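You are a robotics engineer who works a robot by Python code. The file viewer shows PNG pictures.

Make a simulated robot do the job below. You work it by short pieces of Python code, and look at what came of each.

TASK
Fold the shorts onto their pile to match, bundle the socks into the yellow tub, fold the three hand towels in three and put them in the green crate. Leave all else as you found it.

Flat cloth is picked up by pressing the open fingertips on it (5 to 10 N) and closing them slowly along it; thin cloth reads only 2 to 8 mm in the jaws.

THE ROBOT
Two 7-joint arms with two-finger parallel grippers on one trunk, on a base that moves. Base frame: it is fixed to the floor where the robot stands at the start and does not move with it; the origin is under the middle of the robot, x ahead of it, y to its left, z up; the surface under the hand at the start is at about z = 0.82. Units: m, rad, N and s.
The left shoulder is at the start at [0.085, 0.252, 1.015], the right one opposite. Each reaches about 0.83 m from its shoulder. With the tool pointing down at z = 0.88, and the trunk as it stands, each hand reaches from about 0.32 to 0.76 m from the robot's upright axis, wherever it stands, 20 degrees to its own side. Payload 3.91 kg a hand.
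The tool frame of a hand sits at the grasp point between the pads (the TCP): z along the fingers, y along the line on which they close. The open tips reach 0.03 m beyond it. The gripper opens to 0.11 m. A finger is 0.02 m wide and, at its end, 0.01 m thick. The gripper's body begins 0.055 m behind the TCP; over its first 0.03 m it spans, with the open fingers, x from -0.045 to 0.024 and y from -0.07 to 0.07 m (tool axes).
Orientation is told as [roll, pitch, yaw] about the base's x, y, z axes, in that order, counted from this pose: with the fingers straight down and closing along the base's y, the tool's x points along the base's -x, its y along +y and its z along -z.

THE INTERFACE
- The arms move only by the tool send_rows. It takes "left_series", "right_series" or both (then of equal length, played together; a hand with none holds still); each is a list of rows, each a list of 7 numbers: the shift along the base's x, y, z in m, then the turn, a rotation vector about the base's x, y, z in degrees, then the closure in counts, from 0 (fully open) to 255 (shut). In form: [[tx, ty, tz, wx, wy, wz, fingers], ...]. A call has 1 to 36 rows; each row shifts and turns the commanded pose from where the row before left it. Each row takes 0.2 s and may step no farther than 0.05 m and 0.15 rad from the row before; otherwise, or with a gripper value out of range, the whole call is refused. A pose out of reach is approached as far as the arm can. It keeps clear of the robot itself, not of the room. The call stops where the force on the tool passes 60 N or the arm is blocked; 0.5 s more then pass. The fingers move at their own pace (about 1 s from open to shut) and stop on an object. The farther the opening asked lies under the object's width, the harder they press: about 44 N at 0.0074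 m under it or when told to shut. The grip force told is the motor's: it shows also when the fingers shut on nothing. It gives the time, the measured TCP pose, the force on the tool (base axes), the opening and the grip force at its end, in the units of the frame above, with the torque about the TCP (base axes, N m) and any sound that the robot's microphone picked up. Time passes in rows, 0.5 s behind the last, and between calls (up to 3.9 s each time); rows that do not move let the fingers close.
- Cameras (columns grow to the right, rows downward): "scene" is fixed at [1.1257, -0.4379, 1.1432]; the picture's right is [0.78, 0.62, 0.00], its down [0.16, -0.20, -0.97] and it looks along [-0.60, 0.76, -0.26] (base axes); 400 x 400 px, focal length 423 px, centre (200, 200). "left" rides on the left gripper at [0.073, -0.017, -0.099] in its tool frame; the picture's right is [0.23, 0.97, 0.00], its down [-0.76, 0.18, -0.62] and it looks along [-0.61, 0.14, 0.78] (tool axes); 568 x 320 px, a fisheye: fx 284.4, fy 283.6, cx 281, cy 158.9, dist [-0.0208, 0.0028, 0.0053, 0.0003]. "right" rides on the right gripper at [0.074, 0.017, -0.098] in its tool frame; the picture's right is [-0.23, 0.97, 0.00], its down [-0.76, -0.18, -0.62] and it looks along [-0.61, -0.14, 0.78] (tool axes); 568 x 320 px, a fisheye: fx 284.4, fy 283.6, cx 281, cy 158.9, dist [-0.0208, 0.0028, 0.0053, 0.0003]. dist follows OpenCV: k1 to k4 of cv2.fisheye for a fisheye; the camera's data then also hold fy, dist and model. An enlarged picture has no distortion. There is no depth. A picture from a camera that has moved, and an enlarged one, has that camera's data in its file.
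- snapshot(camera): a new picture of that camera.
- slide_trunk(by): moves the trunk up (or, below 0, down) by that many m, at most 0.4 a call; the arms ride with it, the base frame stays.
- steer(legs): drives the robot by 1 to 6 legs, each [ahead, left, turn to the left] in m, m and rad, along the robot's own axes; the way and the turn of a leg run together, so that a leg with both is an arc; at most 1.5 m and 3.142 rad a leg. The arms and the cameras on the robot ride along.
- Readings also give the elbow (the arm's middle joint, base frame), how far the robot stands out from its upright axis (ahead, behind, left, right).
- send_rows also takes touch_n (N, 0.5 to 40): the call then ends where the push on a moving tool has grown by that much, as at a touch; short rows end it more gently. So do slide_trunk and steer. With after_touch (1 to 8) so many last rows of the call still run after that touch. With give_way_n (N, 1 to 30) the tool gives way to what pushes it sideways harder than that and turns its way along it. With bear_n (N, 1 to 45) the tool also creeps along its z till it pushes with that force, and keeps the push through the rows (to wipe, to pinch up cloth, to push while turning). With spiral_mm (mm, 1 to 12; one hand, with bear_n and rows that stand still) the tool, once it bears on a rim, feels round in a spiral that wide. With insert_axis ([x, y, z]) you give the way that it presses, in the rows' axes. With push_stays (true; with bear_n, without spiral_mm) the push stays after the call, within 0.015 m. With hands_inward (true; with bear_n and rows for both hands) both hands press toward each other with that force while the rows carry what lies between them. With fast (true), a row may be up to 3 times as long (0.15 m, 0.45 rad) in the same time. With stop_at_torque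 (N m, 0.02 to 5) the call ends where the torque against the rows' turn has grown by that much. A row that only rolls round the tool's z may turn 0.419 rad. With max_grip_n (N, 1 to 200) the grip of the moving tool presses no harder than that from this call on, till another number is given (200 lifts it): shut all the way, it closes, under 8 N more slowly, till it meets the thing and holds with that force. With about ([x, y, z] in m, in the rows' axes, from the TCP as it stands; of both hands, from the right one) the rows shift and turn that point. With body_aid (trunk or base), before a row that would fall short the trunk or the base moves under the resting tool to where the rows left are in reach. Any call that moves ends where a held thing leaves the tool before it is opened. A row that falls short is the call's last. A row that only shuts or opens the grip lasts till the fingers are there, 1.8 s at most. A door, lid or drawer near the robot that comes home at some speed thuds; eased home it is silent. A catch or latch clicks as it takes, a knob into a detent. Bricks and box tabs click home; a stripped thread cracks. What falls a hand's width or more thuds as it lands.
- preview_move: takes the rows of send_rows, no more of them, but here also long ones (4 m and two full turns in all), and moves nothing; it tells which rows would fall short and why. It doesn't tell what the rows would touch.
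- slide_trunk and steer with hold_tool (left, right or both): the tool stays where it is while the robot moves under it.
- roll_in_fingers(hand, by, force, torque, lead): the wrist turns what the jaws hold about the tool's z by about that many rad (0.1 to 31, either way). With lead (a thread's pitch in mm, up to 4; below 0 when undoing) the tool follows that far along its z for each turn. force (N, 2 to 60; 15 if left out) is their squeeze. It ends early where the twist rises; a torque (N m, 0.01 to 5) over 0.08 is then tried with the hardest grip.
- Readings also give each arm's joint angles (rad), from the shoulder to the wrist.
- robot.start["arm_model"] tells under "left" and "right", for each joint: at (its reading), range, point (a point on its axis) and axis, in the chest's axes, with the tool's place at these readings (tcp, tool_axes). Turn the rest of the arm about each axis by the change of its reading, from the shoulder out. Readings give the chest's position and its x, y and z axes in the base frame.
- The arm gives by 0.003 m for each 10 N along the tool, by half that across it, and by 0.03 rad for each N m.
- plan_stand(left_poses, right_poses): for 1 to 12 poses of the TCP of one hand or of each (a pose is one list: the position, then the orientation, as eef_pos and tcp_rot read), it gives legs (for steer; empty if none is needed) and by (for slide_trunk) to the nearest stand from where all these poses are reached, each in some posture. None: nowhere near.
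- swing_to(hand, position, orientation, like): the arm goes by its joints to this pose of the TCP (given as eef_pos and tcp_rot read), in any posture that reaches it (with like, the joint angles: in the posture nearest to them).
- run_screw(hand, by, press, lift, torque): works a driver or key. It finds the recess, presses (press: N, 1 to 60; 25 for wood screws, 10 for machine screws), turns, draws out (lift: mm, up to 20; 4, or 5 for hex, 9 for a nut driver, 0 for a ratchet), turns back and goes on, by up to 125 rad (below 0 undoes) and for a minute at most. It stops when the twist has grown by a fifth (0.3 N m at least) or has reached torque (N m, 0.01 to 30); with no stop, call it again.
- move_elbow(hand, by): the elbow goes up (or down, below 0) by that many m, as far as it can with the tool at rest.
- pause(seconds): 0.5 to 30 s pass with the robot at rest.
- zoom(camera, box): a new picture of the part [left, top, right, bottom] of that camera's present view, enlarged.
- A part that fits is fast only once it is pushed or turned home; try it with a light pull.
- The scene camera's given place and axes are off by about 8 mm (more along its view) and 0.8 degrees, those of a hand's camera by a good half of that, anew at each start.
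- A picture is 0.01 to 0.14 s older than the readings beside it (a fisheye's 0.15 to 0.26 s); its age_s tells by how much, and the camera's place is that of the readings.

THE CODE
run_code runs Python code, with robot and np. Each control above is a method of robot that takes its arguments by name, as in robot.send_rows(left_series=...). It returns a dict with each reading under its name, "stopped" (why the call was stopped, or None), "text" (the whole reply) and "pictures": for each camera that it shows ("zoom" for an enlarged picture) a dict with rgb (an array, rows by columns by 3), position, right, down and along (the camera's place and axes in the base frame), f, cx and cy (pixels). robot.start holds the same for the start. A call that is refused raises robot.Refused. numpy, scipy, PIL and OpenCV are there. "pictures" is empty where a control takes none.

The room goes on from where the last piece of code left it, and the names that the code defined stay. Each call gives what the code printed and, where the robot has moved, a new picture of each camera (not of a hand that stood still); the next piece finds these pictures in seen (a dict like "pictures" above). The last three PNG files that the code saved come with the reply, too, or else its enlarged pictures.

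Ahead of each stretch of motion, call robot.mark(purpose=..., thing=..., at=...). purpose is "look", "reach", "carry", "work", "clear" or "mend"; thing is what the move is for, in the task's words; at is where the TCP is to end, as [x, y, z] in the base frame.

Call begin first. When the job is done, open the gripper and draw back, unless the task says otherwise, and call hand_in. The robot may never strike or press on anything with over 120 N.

Request:
begin()

```text
The code runs in /workdir/runs/start0.
t: 0.0
left_eef_pos: [0.3267, 0.4147, 1.0076]
left_tcp_rot: [0.0, 0.005, -0.004]
left_ft_force: [0.0, 0.0, 0.0]
left_ft_torque: [0.0, 0.0, 0.0]
left_finger_gap: 0.1101
left_finger_force: 0.0
left_joint angles: [1.028, 1.918, 0.028, 2.201, 2.112, -1.74, 0.602]
left_elbow: [0.0659, 0.565, 1.1321]
right_eef_pos: [0.4305, 0.0207, 1.0894]
right_tcp_rot: [-0.002, 0.0, -0.009]
right_ft_force: [0.0, 0.0, 0.0]
right_ft_torque: [0.0, 0.0, 0.0]
right_finger_gap: 0.1101
right_finger_force: 0.1
right_joint angles: [2.726, 0.138, -1.433, 1.48, -1.037, 1.81, -1.688]
right_elbow: [0.3682, -0.268, 1.1932]
trunk travel left (down, up): [-0.275, 0.239]
robot x, y, heading: [-0.0014, 0.0034, -0.004]
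stands out: [0.48, 0.32, 0.64, 0.33]
chest position: [0.0684, -0.0001, 1.0268]
chest axes: [[0.8202, 0.0, -0.5721], [0.0, 1.0, 0.0], [0.5721, 0.0, 0.8202]]
at 0 s; pictures: scene, right, left
```

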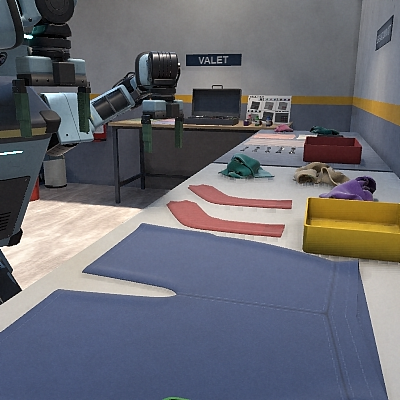

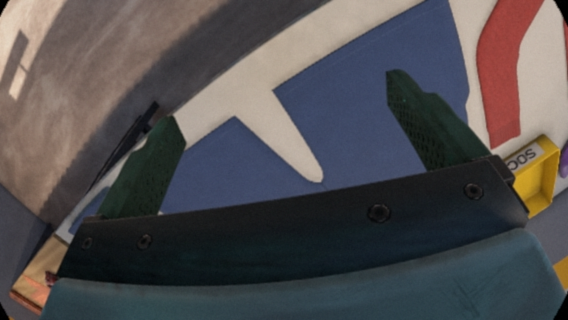

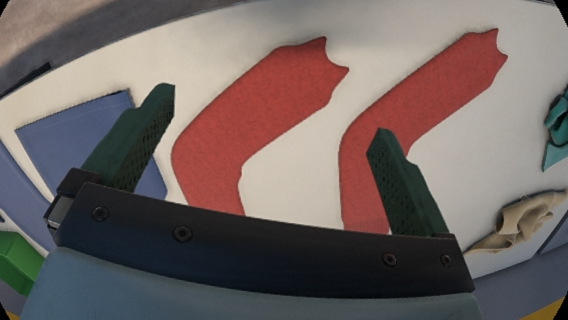

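```python
import os, json
print(os.getcwd(), os.listdir('.'))
print(robot.start.keys())
for k,v in robot.start['pictures'].items():
    print(k, {a:(b if a!='rgb' else b.shape) for a,b in v.items()})
print(robot.start['arm_model'])
z=robot.zoom(camera='scene', box=[200,80,400,280])
print({a:(b if a!='rgb' else b.shape) for a,b in z['pictures']['zoom'].items()})
z2=robot.zoom(camera='scene', box=[220,100,340,220])
z3=robot.zoom(camera='scene', box=[0,0,400,400])
```

```text
/workdir/runs/start0 ['now.json', '.link', '.new', '.mark', '.shown', 'printed.txt', 'pics']
dict_keys(['stopped', 'text', 't', 'left_eef_pos', 'left_tcp_rot', 'left_ft_force', 'left_ft_torque', 'left_finger_gap', 'left_finger_force', 'left_joint angles', 'left_elbow', 'right_eef_pos', 'right_tcp_rot', 'right_ft_force', 'right_ft_torque', 'right_finger_gap', 'right_finger_force', 'right_joint angles', 'right_elbow', 'trunk travel left (down, up)', 'robot x, y, heading', 'stands out', 'chest position', 'chest axes', 'pictures', 'arm_model'])
scene {'position': array([ 1.1257, -0.4379,  1.1432]), 'right': array([0.7847, 0.6199, 0.    ]), 'down': array([ 0.1596, -0.202 , -0.9663]), 'along': array([-0.599 ,  0.7582, -0.2575]), 'f': 423.3, 'cx': 200.0, 'cy': 200.0, 'age_s': 0.023, 'rgb': (400, 400, 3)}
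right {'position': array([0.3559, 0.0399, 1.1864]), 'right': array([ 0.2361,  0.9717, -0.0018]), 'down': array([ 0.759 , -0.1833,  0.6248]), 'along': array([ 0.6068, -0.1489, -0.7808]), 'f': 284.4, 'cx': 281.0, 'cy': 158.9, 'fy': 283.6, 'dist': array([-0.0208,  0.0028,  0.0053,  0.0003]), 'model': 'fisheye', 'age_s': 0.197, 'rgb': (320, 568, 3)}
left {'position': array([0.2536, 0.3981, 1.1074]), 'right': array([-0.2233,  0.9747,  0.001 ]), 'down': array([0.7648, 0.1746, 0.6201]), 'along': array([ 0.6043,  0.1392, -0.7845]), 'f': 284.4, 'cx': 281.0, 'cy': 158.9, 'fy': 283.6, 'dist': array([-0.0208,  0.0028,  0.0053,  0.0003]), 'model': 'fisheye', 'age_s': 0.191, 'rgb': (320, 568, 3)}
{'left': {'at': [1.02817, 1.91881, 0.0274, 2.20069, 2.1115, -1.73974, 0.60196], 'range': [[-1.15192, 2.96706], [-0.40143, 2.56563], [-2.56563, 2.56563], [0.03491, 2.51327], [-2.86234, 2.86234], [-2.00713, 2.00713], [-3.00197, 3.00197]], 'point': [[0.02, 0.182, 0.0], [0.02, 0.252, 0.0], [-0.0092, 0.3459, 0.0176], [-0.0624, 0.5646, 0.0847], [-0.0046, 0.532, 0.1632], [0.1148, 0.4148, 0.2882], [0.1461, 0.4148, 0.243]], 'axis': [[0.0, -1.0, 0.0], [0.5164, 0.0, 0.8564], [0.2921, -0.94, -0.1761], [0.8188, 0.341, -0.4619], [-0.5714, 0.5613, -0.5987], [-0.4687, -0.8221, -0.3233], [-0.5679, 0.0001, 0.8231]], 'slides': [False, False, False, False, False, False, False], 'tcp': [0.2227, 0.4147, 0.1319], 'tool_axes': [[-0.8231, 0.0038, -0.5679], [0.0032, 1.0, 0.0021], [0.5679, -0.0001, -0.8231]]}, 'right': {'at': [2.72673, 0.13806, -1.43326, 1.47969, -1.0362, 1.80938, -1.68756], 'range': [[-1.15192, 2.96706], [-0.40143, 2.56563], [-2.56563, 2.56563], [0.03491, 2.51327], [-2.86234, 2.86234], [-2.00713, 2.00713], [-3.00197, 3.00197]], 'point': [[0.02, -0.182, 0.0], [0.02, -0.252, 0.0], [0.0599, -0.2657, 0.0905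], [0.1507, -0.2684, 0.3071], [0.1595, -0.1804, 0.3594], [0.1524, 0.0211, 0.4141], [0.1839, 0.021, 0.369]], 'axis': [[0.0, -1.0, 0.0], [0.9152, 0.0, -0.403], [0.3992, -0.1377, 0.9065], [-0.9142, -0.1358, 0.3819], [-0.0339, 0.9645, 0.2618], [-0.8133, 0.1256, -0.5681], [0.5724, -0.0024, -0.82]], 'slides': [False, False, False, False, False, False, False], 'tcp': [0.2612, 0.0207, 0.2583], 'tool_axes': [[-0.8199, 0.0091, -0.5724], [0.0089, 1.0, 0.0033], [0.5724, -0.0024, -0.82]]}}
{'position': array([ 1.1257, -0.4379,  1.1432]), 'right': array([0.7847, 0.6199, 0.    ]), 'down': array([ 0.1596, -0.202 , -0.9663]), 'along': array([-0.599 ,  0.7582, -0.2575]), 'f': 846.6, 'cx': 0.0, 'cy': 240.0, 'age_s': 0.023, 'rgb': (400, 400, 3)}
at 0 s; pictures: 002_zoom.png, 003_zoom.png, 004_zoom.png
```

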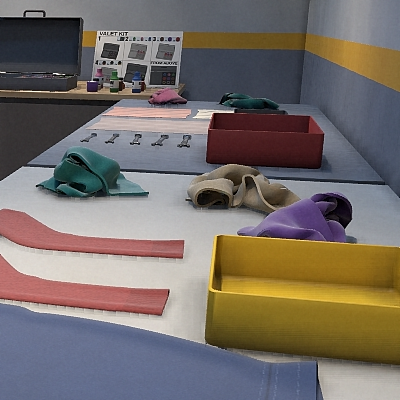

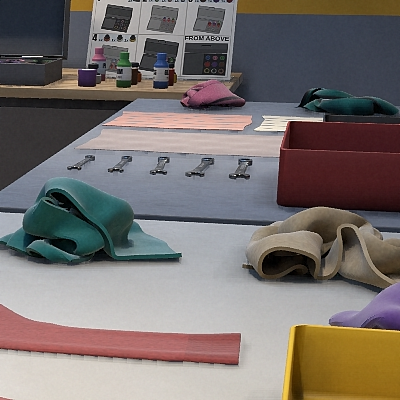

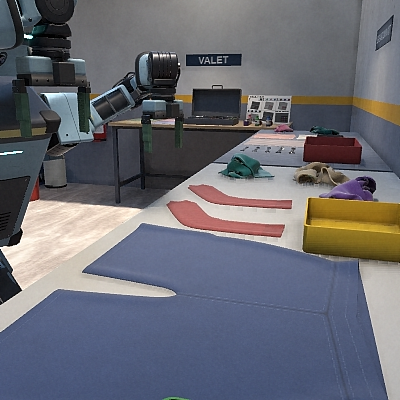

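```python
import cv2
from PIL import Image, ImageDraw
from scipy.spatial.transform import Rotation as Rot
def proj(cam,P):
    P=np.asarray(P,float); d=P-cam['position']
    x=d@cam['right']; y=d@cam['down']; z=d@cam['along']
    if cam.get('model')=='fisheye':
        r=np.hypot(x,y); th=np.arctan2(r,z); k=cam['dist']
        td=th*(1+k[0]*th**2+k[1]*th**4+k[2]*th**6+k[3]*th**8)
        s=td/np.maximum(r,1e-9)
        u=cam['cx']+cam['f']*x*s; v=cam['cy']+cam['fy']*y*s
        bad=th>1.4
    else:
        zz=np.where(z>1e-6,z,1e-6)
        u=cam['cx']+cam['f']*x/zz; v=cam['cy']+cam.get('fy',cam['f'])*y/zz
        bad=z<=1e-6
    u=np.where(bad,-1e4,u); v=np.where(bad,-1e4,v)
    return np.stack([u,v],-1)
def ray(cam,u,v):
    x=(u-cam['cx'])/cam['f']; y=(v-cam['cy'])/cam.get('fy',cam['f'])
    if cam.get('model')=='fisheye':
        td=np.hypot(x,y); k=cam['dist']; th=td
        for _ in range(20):
            th=td/(1+k[0]*th**2+k[1]*th**4+k[2]*th**6+k[3]*th**8)
        s=np.sin(th)/max(td,1e-9)
        d=cam['right']*x*s+cam['down']*y*s+cam['along']*np.cos(th)
    else:
        d=cam['right']*x+cam['down']*y+cam['along']
    return d/np.linalg.norm(d)
def unp(cam,u,v,z=0.82):
    d=ray(cam,u,v); t=(z-cam['position'][2])/d[2]
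    return cam['position']+t*d
def ortho(cam,x0,x1,y0,y1,z=0.82,res=0.002,grid=0.1,name=None,marks=()):
    # picture: up = +x, left = +y
    W=int(round((y1-y0)/res)); H=int(round((x1-x0)/res))
    ys=y1-(np.arange(W)+.5)*res; xs=x1-(np.arange(H)+.5)*res
    X,Y=np.meshgrid(xs,ys,indexing='ij')
    uv=proj(cam,np.stack([X,Y,np.full_like(X,z)],-1)).astype(np.float32)
    im=cv2.remap(np.ascontiguousarray(cam['rgb']),uv[...,0],uv[...,1],cv2.INTER_CUBIC,borderValue=(0,0,0))
    if name is None: return im
    I=Image.fromarray(im); D=ImageDraw.Draw(I,'RGBA')
    if grid:
        for x in np.arange(np.ceil(x0/grid)*grid,x1,grid):
            r=(x1-x)/res; D.line([(0,r),(W,r)],fill=(255,255,0,70)); D.text((2,r),'%.2f'%x,fill=(255,255,0,255))
        for y in np.arange(np.ceil(y0/grid)*grid,y1,grid):
            c=(y1-y)/res; D.line([(c,0),(c,H)],fill=(255,255,0,70)); D.text((c+2,2),'%.2f'%y,fill=(255,255,0,255))
    for m in marks:
        c=(y1-m[1])/res; r=(x1-m[0])/res; D.ellipse([c-3,r-3,c+3,r+3],outline=(255,0,255,255))
    I.save(name); return im
def up(cam,name,s=2):
    im=cam['rgb']; Image.fromarray(cv2.resize(im,None,fx=s,fy=s,interpolation=cv2.INTER_CUBIC)).save(name)
S=robot.start['pictures']
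ortho(S['scene'],0.2,1.3,-0.6,1.4,name='o_scene.png')
ortho(S['right'],0.2,1.3,-1.2,0.8,name='o_right.png')
ortho(S['left'],0.2,1.3,-0.6,1.4,name='o_left.png')
```

```text
at 0 s; pictures: o_scene.png, o_right.png, o_left.png
```

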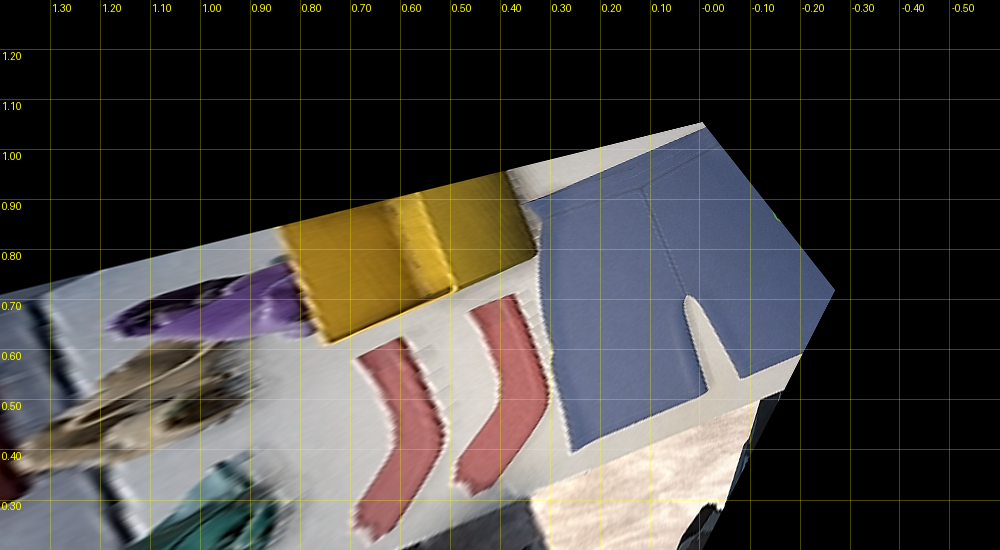

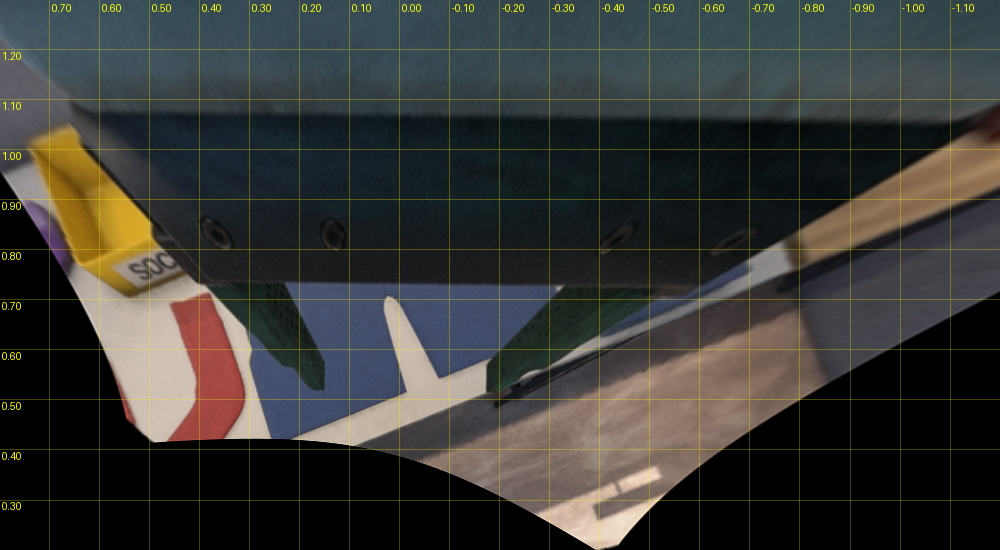

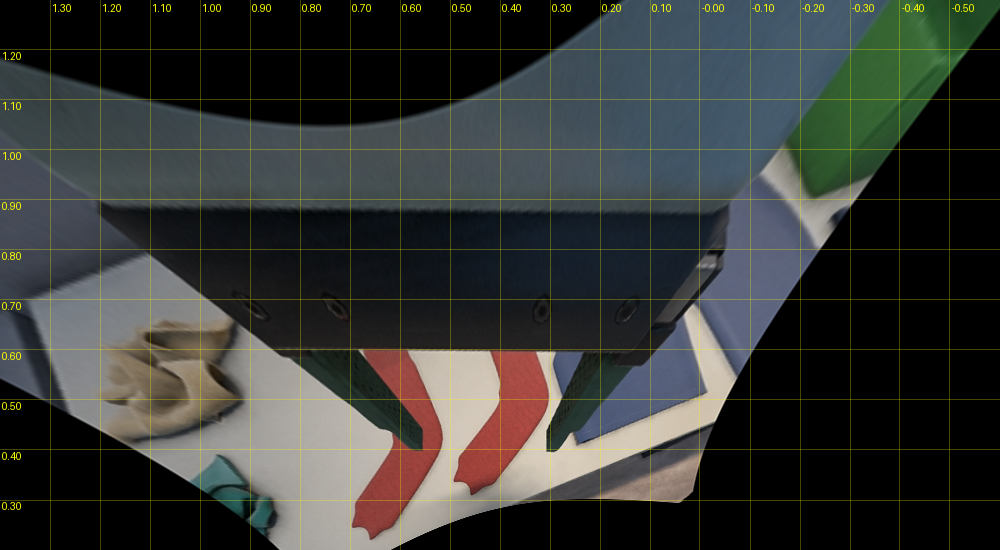

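```python
a=robot.zoom(camera='right', box=[0,110,200,320])
b=robot.zoom(camera='left', box=[0,110,200,320])
c=robot.zoom(camera='left', box=[400,60,568,300])
for n,z in zip('abc',(a,b,c)):
    p=z['pictures']['zoom']; print({k:(v if k!='rgb' else v.shape) for k,v in p.items()})
    up(p,n+'.png',2)
```

```text
{'position': array([0.3559, 0.0399, 1.1864]), 'right': array([ 0.2361,  0.9717, -0.0018]), 'down': array([ 0.759 , -0.1833,  0.6248]), 'along': array([ 0.6068, -0.1489, -0.7808]), 'f': 234.5, 'cx': 502.7, 'cy': 64.9, 'age_s': 0.197, 'rgb': (568, 568, 3)}
{'position': array([0.2536, 0.3981, 1.1074]), 'right': array([-0.2233,  0.9747,  0.001 ]), 'down': array([0.7648, 0.1746, 0.6201]), 'along': array([ 0.6043,  0.1392, -0.7845]), 'f': 234.5, 'cx': 502.7, 'cy': 64.9, 'age_s': 0.191, 'rgb': (568, 568, 3)}
{'position': array([0.2536, 0.3981, 1.1074]), 'right': array([-0.2233,  0.9747,  0.001 ]), 'down': array([0.7648, 0.1746, 0.6201]), 'along': array([ 0.6043,  0.1392, -0.7845]), 'f': 206.1, 'cx': 125.8, 'cy': 125.8, 'age_s': 0.191, 'rgb': (568, 568, 3)}
at 0 s; pictures: a.png, b.png, c.png
```

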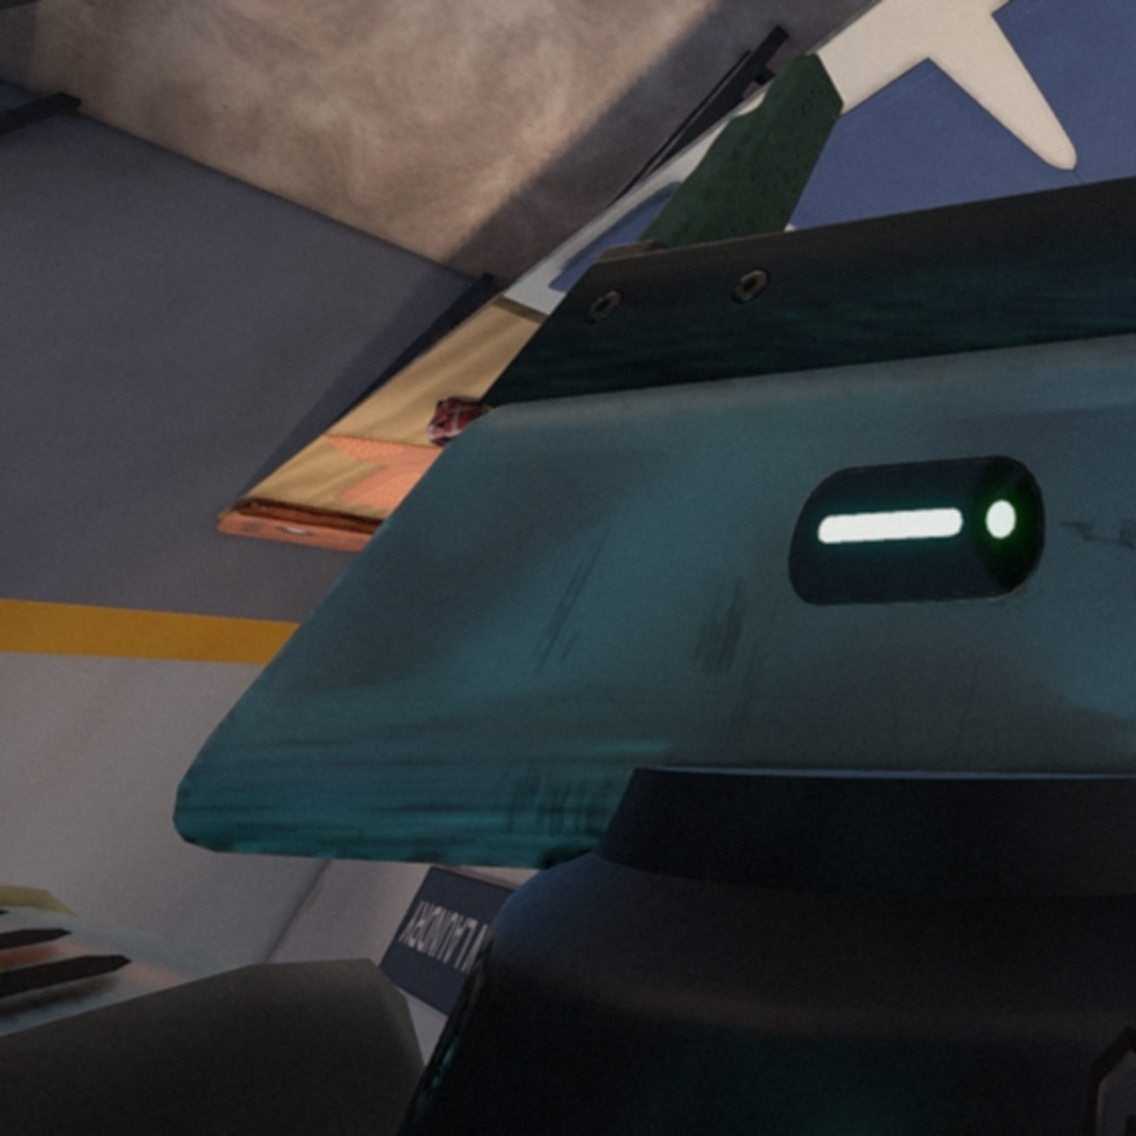

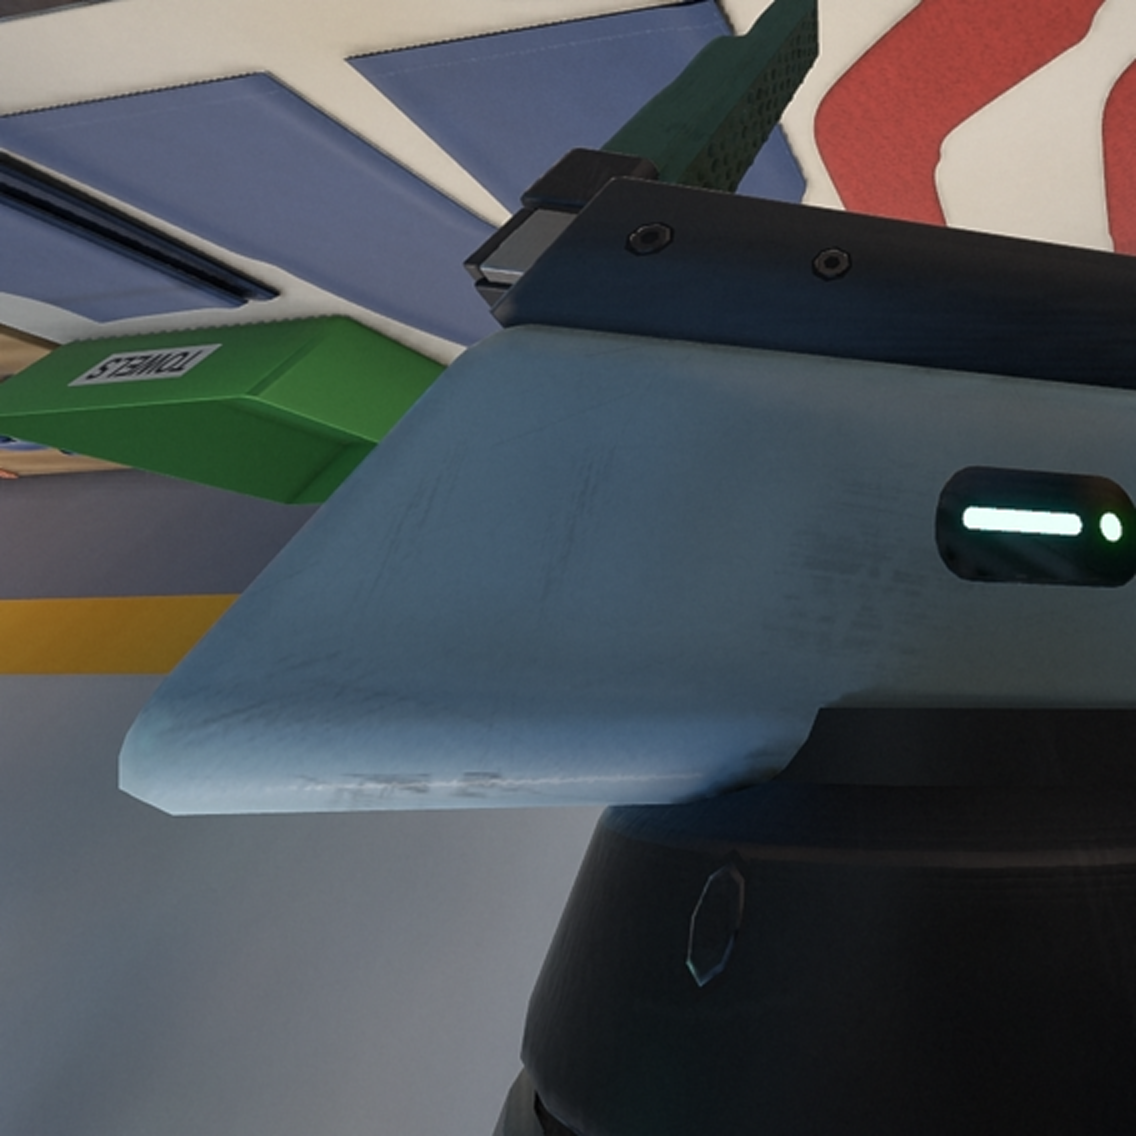

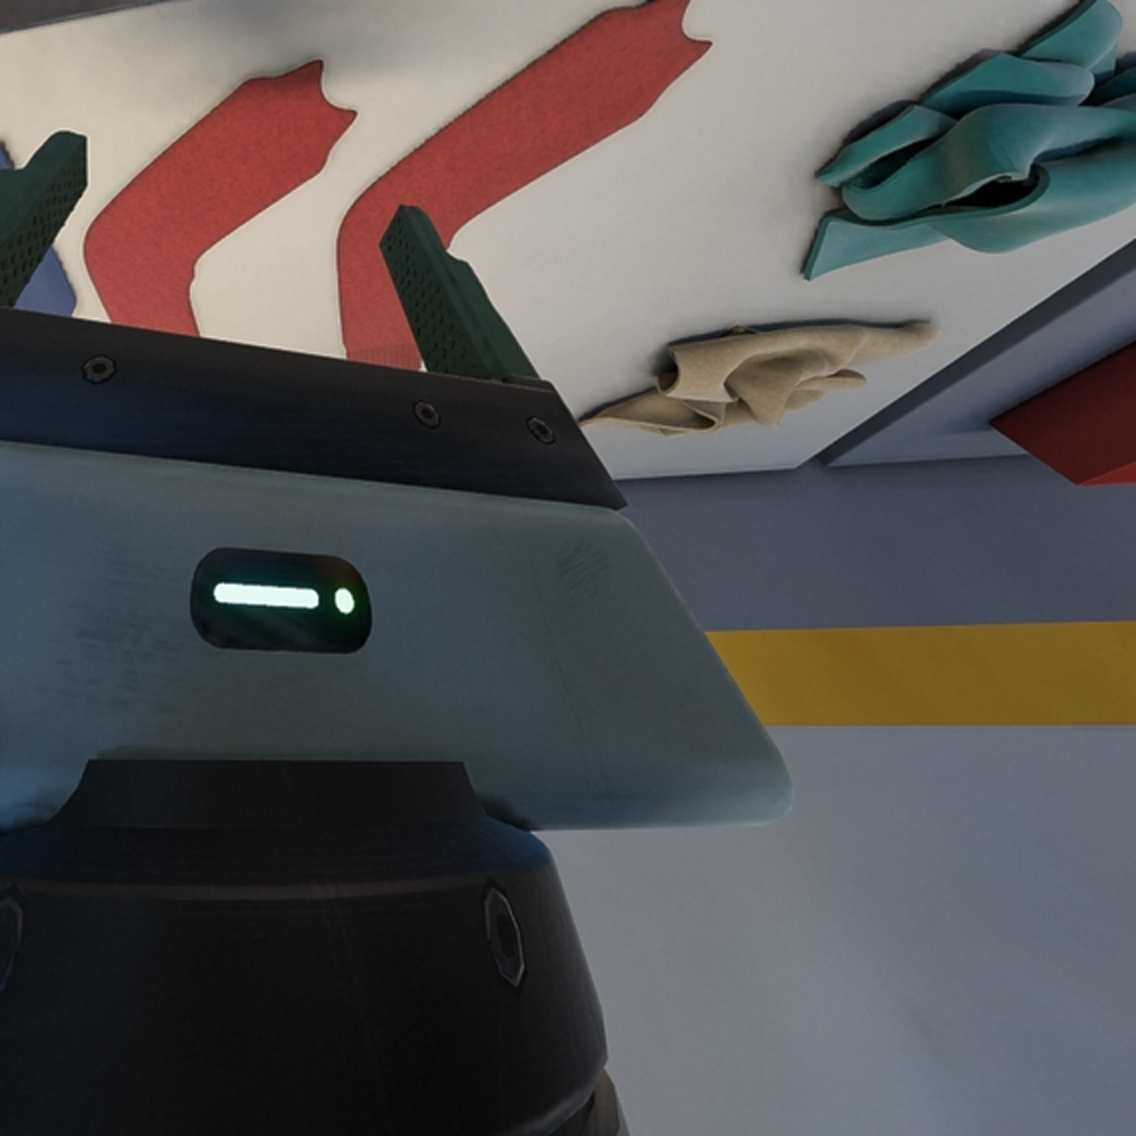

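```python
a=robot.zoom(camera='right', box=[0,0,568,320])['pictures']['zoom']
b=robot.zoom(camera='left', box=[0,0,568,320])['pictures']['zoom']
for p in (a,b): print({k:(v if k!='rgb' else v.shape) for k,v in p.items()})
up(a,'a.png',2); up(b,'b.png',2)
```

```text
{'position': array([0.3559, 0.0399, 1.1864]), 'right': array([ 0.2361,  0.9717, -0.0018]), 'down': array([ 0.759 , -0.1833,  0.6248]), 'along': array([ 0.6068, -0.1489, -0.7808]), 'f': 132.5, 'cx': 283.8, 'cy': 283.8, 'age_s': 0.197, 'rgb': (568, 568, 3)}
{'position': array([0.2536, 0.3981, 1.1074]), 'right': array([-0.2233,  0.9747,  0.001 ]), 'down': array([0.7648, 0.1746, 0.6201]), 'along': array([ 0.6043,  0.1392, -0.7845]), 'f': 132.5, 'cx': 283.8, 'cy': 283.8, 'age_s': 0.191, 'rgb': (568, 568, 3)}
at 0 s; pictures: a.png, b.png
```

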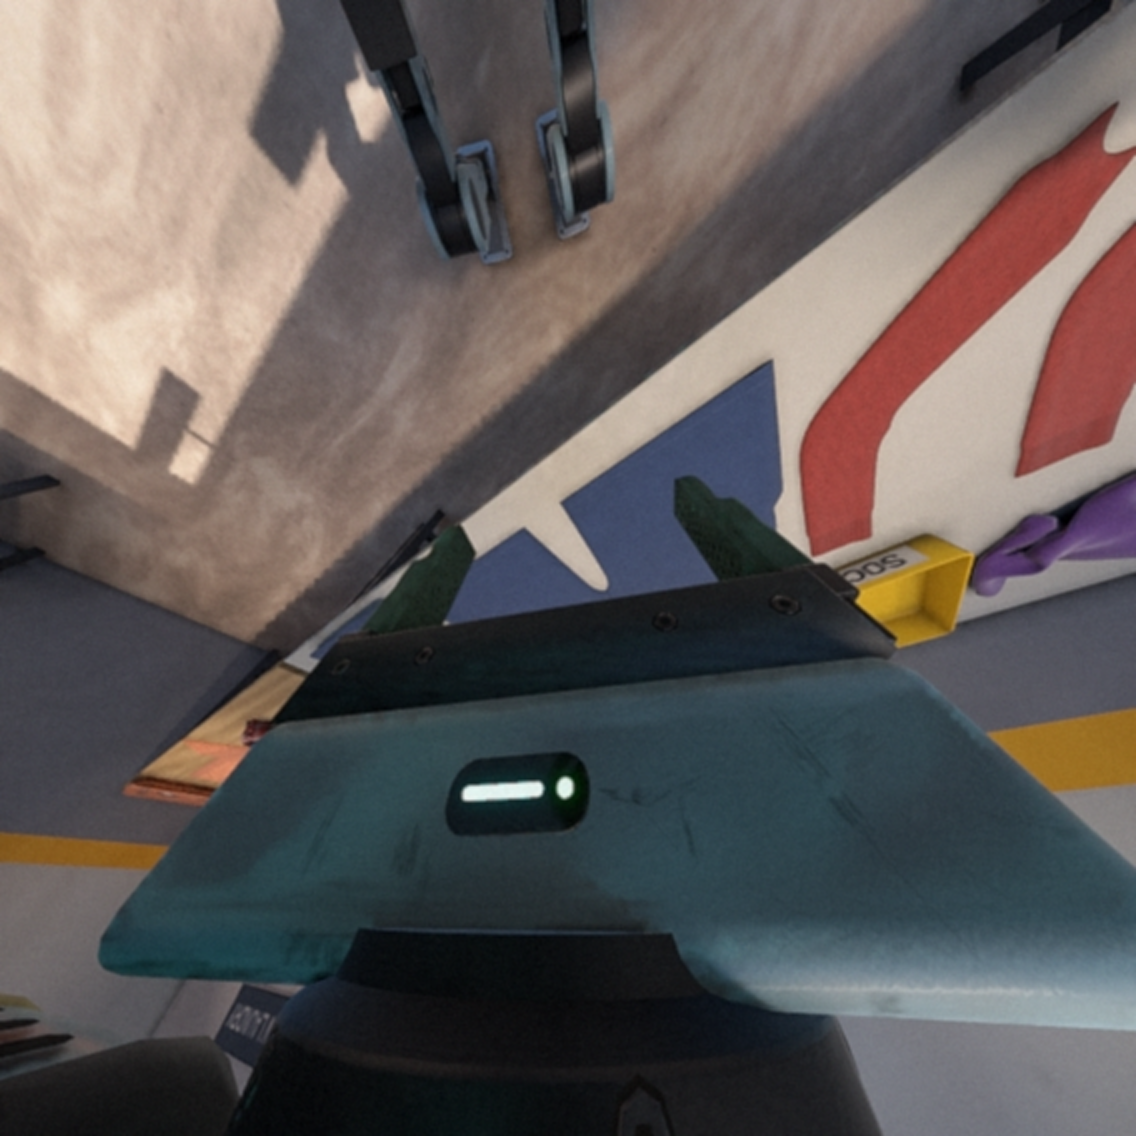

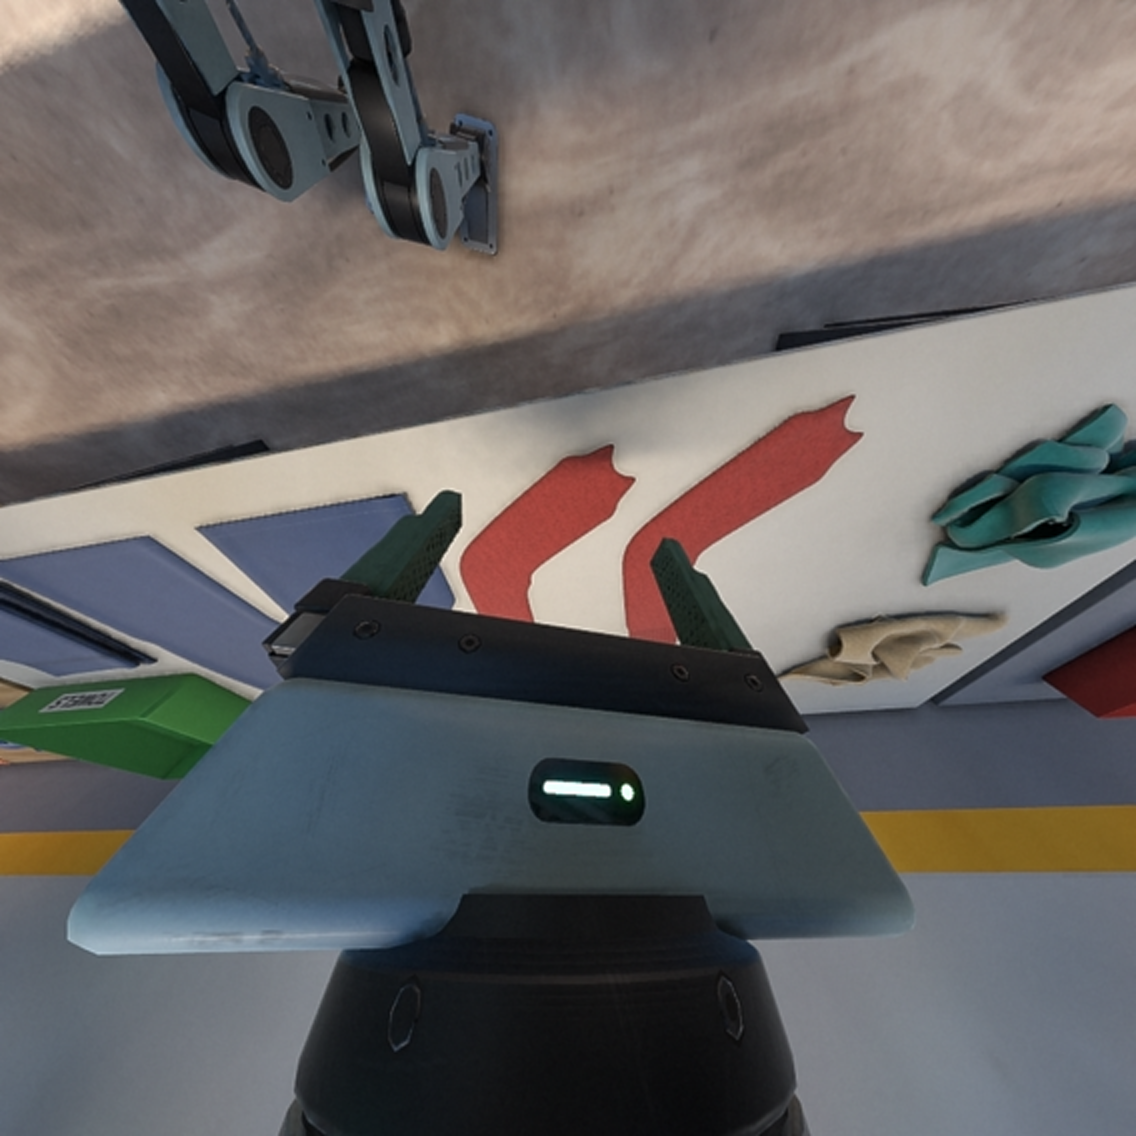

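```python
pts=[unp(b,u/2,v/2) for u,v in [(0,506),(300,448),(600,391),(1130,286)]]+[unp(a,u/2,v/2) for u,v in [(470,526),(800,257),(1000,99)]]
pts=np.array(pts); print(pts.round(3))
for sl in (slice(0,4),slice(4,7),slice(0,7)):
    k=np.polyfit(pts[sl,1],pts[sl,0],1); th=np.arctan(-k[0]); print(np.degrees(th), k[1]*np.cos(th))
for nm,uv in dict(back1=(810,716),backcorner=(920,706),crate_fl=(192,674),crate_top=(145,718)).items(): print(nm,unp(b,uv[0]/2,uv[1]/2))
```

```text
[[ 0.533 -0.216  0.82 ]
 [ 0.384  0.149  0.82 ]
 [ 0.27   0.432  0.82 ]
 [ 0.118  0.801  0.82 ]
 [ 0.523 -0.16   0.82 ]
 [ 0.338  0.262  0.82 ]
 [ 0.288  0.382  0.82 ]]
22.197731328256115 0.4121406576541326
23.556655749384653 0.4154416426714516
22.54549617755654 0.4140711566261406
back1 [0.79920292 1.14145019 0.82      ]
backcorner [0.69584366 1.35328874 0.82      ]
crate_fl [ 0.91082261 -0.22932245  0.82      ]
crate_top [ 1.17669079 -0.47310329  0.82      ]
at 0 s; pictures: none, as the robot has not moved
```

```python
TH=np.radians(22.5); U=np.array([np.cos(TH),np.sin(TH),0]); V=np.array([-np.sin(TH),np.cos(TH),0]); Z=np.array([0,0,1.])
def W(u,v,z): return U*u+V*v+Z*z
def T(p): p=np.asarray(p); return np.array([p@U,p@V,p[2]])
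def tun(cam,u,v,z=0.82,s=1): return T(unp(cam,u/s,v/s,z))
def omap(cam,u0,u1,v0,v1,z=0.82,res=0.002,grid=0.1,name=None,marks=(),gain=1.0,lines=()):
    Wd=int(round((v1-v0)/res)); H=int(round((u1-u0)/res))
    vs=v1-(np.arange(Wd)+.5)*res; us=u1-(np.arange(H)+.5)*res
    A,B=np.meshgrid(us,vs,indexing='ij')
    P=A[...,None]*U+B[...,None]*V+z*Z
    uv=proj(cam,P).astype(np.float32)
    im=cv2.remap(np.ascontiguousarray(cam['rgb']),uv[...,0],uv[...,1],cv2.INTER_CUBIC,borderValue=(0,0,0))
    if gain!=1: im=np.clip(im*float(gain),0,255).astype(np.uint8)
    I=Image.fromarray(im); D=ImageDraw.Draw(I,'RGBA')
    if grid:
        for x in np.arange(np.ceil(u0/grid-1e-6)*grid,u1,grid):
            r=(u1-x)/res; D.line([(0,r),(Wd,r)],fill=(255,255,0,60)); D.text((2,r),'%.2f'%x,fill=(255,255,0,255))
        for y in np.arange(np.ceil(v0/grid-1e-6)*grid,v1,grid):
            c=(v1-y)/res; D.line([(c,0),(c,H)],fill=(255,255,0,60)); D.text((c+2,2),'%.2f'%y,fill=(255,255,0,255))
    for m in marks:
        c=(v1-m[1])/res; r=(u1-m[0])/res; D.ellipse([c-3,r-3,c+3,r+3],outline=(255,0,255,255))
    for L in lines:
        D.line([((v1-m[1])/res,(u1-m[0])/res) for m in L],fill=(255,0,255,200))
    if name: I.save(name)
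    return np.array(I)
omap(S['scene'],0.35,1.25,-0.7,1.1,name='o_scene.png',res=0.0015)
z=robot.zoom(camera='scene', box=[350,0,400,70])['pictures']['zoom']; up(z,'a.png',1)
omap(b,0.35,1.25,-1.1,1.1,name='o_left.png',res=0.002)
```

```text
at 0 s; pictures: o_scene.png, a.png, o_left.png
```

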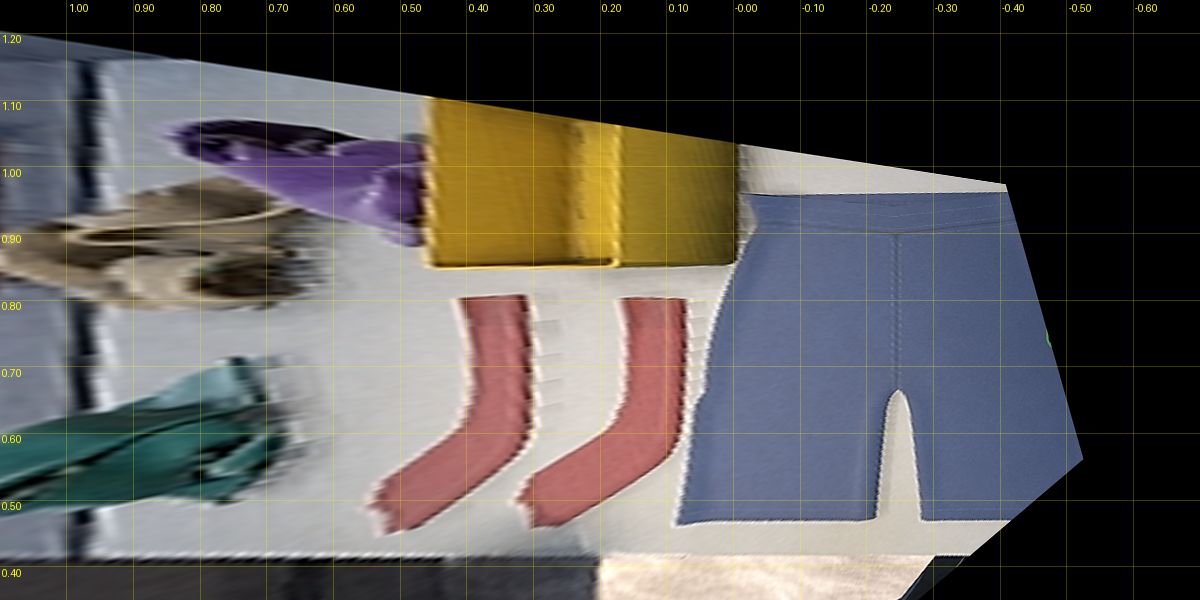

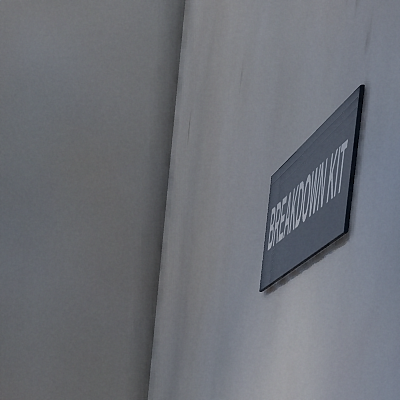

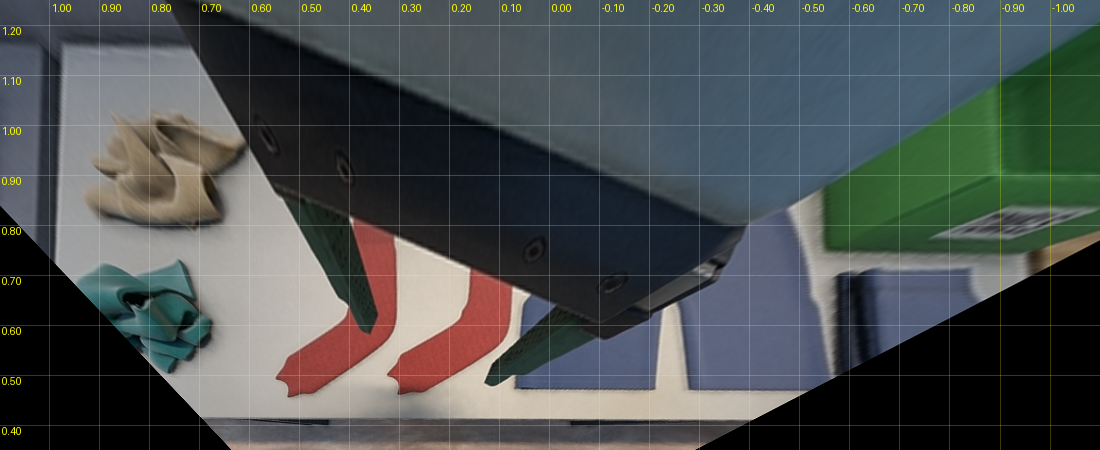

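```python
z=robot.zoom(camera='scene', box=[0,80,220,300])['pictures']['zoom']
I=Image.fromarray(cv2.resize(z['rgb'],None,fx=2,fy=2,interpolation=cv2.INTER_CUBIC)); D=ImageDraw.Draw(I)
for x in (0.1,0.15,0.2):
    L=proj(z,np.array([[x,0.08,zz] for zz in (0.6,0.82,1.1)]))*2
    D.line([tuple(p) for p in L],fill=(255,0,0)); D.text(tuple(L[1]),str(x))
I.save('a.png')
R0=np.diag([-1.,1,-1])
RT=Rot.from_euler('z',TH).as_matrix()
def rpy2R(r): return Rot.from_euler('xyz',r).as_matrix()@R0
def R2rpy(R): return Rot.from_matrix(R@R0.T).as_euler('xyz')
def pose(u,v,z,yaw=0,pitch=0): return list(W(u,v,z))+[0,np.radians(pitch),TH+np.radians(yaw)]
r=robot.plan_stand(left_poses=[pose(0.935,-0.04,0.85),pose(0.935,-0.45,0.85)],right_poses=[pose(0.49,0.06,0.85),pose(0.49,-0.55,0.85)]); print(r['text'])
r=robot.plan_stand(right_poses=[pose(0.935,-0.04,0.85),pose(0.935,-0.45,0.85)],left_poses=[pose(0.49,0.06,0.85),pose(0.49,-0.55,0.85)]); print(r['text'])
r=robot.plan_stand(right_poses=[pose(0.935,-0.45,0.85)],left_poses=[pose(0.935,-0.04,0.85)]); print(r['text'])
```

```text
legs: None
by: None
legs: None
by: None
legs: [[0.375, 0.0, 0.0], [0.0, 0.0, 0.262]]
by: 0.1
at 0 s; pictures: scene, a.png
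```

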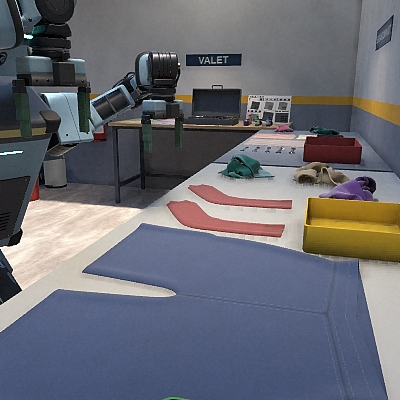

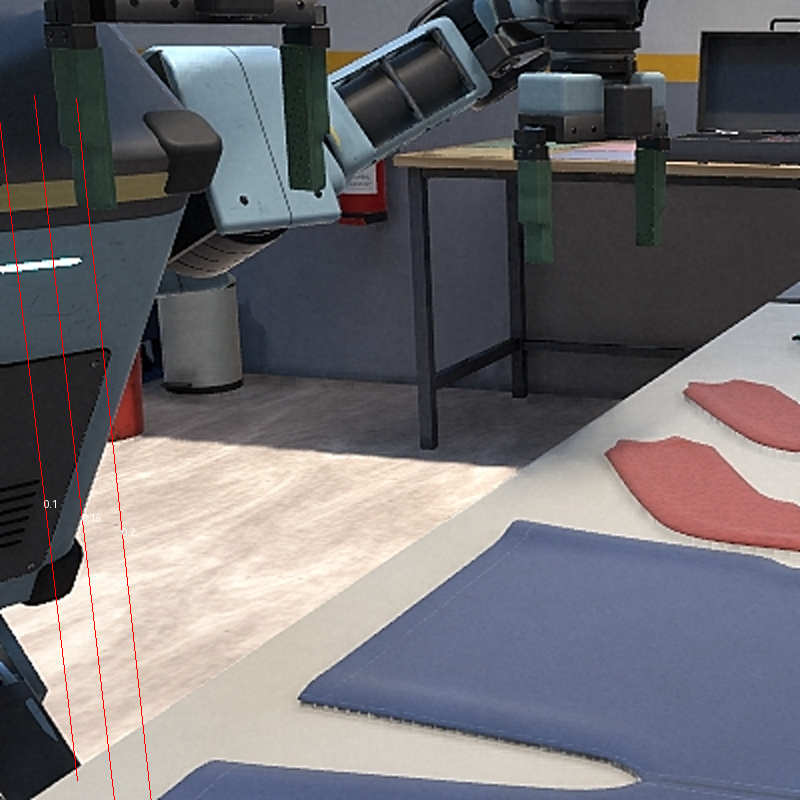

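```python
last=robot.start
def upd(r):
    global last
    last=r
    return r
def base():
    x,y,h=last['robot x, y, heading']; t=T([x,y,0]); return t[0],t[1],h-TH
def leg_to(u,v,yaw=0):
    x,y,h=last['robot x, y, heading']; d=W(u,v,0)[:2]-np.array([x,y]); w=TH+np.radians(yaw)-h
    s=np.sinc(w/2/np.pi); c,sn=np.cos(h+w/2),np.sin(h+w/2)
    return [float((c*d[0]+sn*d[1])/s),float((-sn*d[0]+c*d[1])/s),float(w)]
def hand(h):
    return T(last[h+'_eef_pos']), RT.T@rpy2R(last[h+'_tcp_rot'])
def st(r=None):
    r=r or last
    print('t',r['t'],'stopped',r['stopped'],'base',np.round(base(),3),'trunk',r.get('trunk travel left (down, up)'))
    for h in ('left','right'):
        p,R=hand(h); print(h,p.round(4),'rpy',np.degrees(R2rpy(R)).round(1),'F',T(r[h+'_ft_force']).round(1),'gap',r[h+'_finger_gap'],'gf',r[h+'_finger_force'],'elbow',T(r[h+'_elbow']).round(2),'q',np.round(r[h+'_joint angles'],2))
L=leg_to(0.13,-0.30); print(L)
robot.mark(purpose='reach',thing='shorts',at=list(W(0.56,-0.28,1.09)))
r=upd(robot.steer(legs=[L])); print(r['text']); st()
```

```text
[0.18851726010569864, -0.2739000738216636, 0.39669908169872414]
t: 3.0
left_eef_pos: [0.3776, 0.2778, 1.0074]
left_tcp_rot: [0.0, 0.005, 0.387]
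left_ft_force: [-0.2, 0.1, 0.3]
left_ft_torque: [-0.01, -0.02, 0.0]
left_finger_gap: 0.1101
left_finger_force: 0.1
left_joint angles: [1.028, 1.92, 0.028, 2.201, 2.112, -1.74, 0.602]
left_elbow: [0.0799, 0.3161, 1.1319]
right_eef_pos: [0.6239, -0.0468, 1.0895]
right_tcp_rot: [-0.003, 0.0, 0.382]
right_ft_force: [0.4, -0.2, -0.2]
right_ft_torque: [0.03, 0.05, -0.01]
right_finger_gap: 0.1101
right_finger_force: 0.0
right_joint angles: [2.726, 0.138, -1.433, 1.48, -1.037, 1.81, -1.688]
right_elbow: [0.6771, -0.3379, 1.193]
trunk travel left (down, up): [-0.275, 0.239]
robot x, y, heading: [0.231, -0.2301, 0.392]
stands out: [0.48, 0.32, 0.64, 0.33]
chest position: [0.2968, -0.2039, 1.027]
chest axes: [[0.7586, 0.3123, -0.5718], [-0.3811, 0.9245, -0.0007], [0.5285, 0.2184, 0.8204]]
t 3.0 stopped None base [ 0.125 -0.301 -0.001] trunk [-0.275, 0.239]
left [0.4552 0.1122 1.0074] rpy [ 0.   0.3 -0.3] F [-0.1  0.2  0.3] gap 0.1101 gf 0.1 elbow [0.19 0.26 1.13] q [ 1.03  1.92  0.03  2.2   2.11 -1.74  0.6 ]
right [ 0.5585 -0.282   1.0895] rpy [-0.2  0.  -0.6] F [ 0.3 -0.3 -0.2] gap 0.1101 gf 0.0 elbow [ 0.5  -0.57  1.19] q [ 2.73  0.14 -1.43  1.48 -1.04  1.81 -1.69]
at 3 s; pictures: scene, right, left
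```

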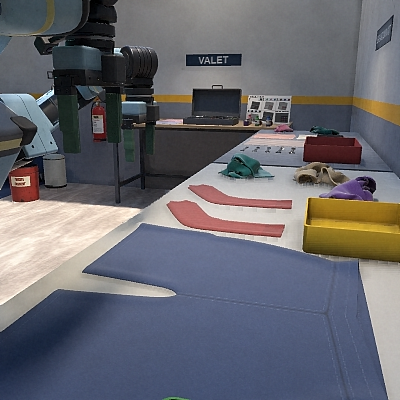

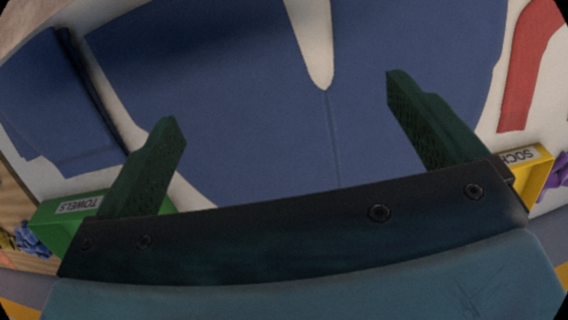

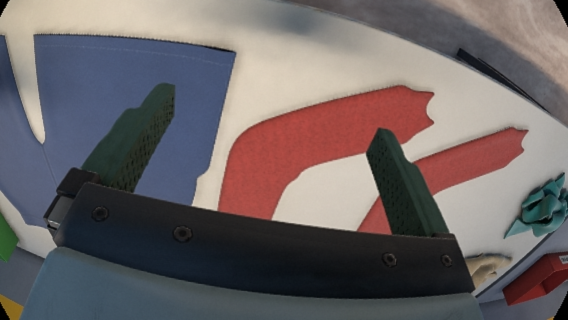

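```python
def zm(c,box): return robot.zoom(camera=c, box=[float(x) for x in box])['pictures']['zoom']
a=zm('right',[10,20,170,190]); up(a,'a.png',2)
w=zm('right',[0,0,568,320])
omap(w,0.35,1.25,-1.1,0.3,name='b.png',res=0.0012,gain=1.5)
omap(a,0.35,0.85,-1.0,-0.45,z=0.84,name='c.png',res=0.0006,gain=1.8,grid=0.05)
```

```text
at 3 s; pictures: a.png, b.png, c.png
```

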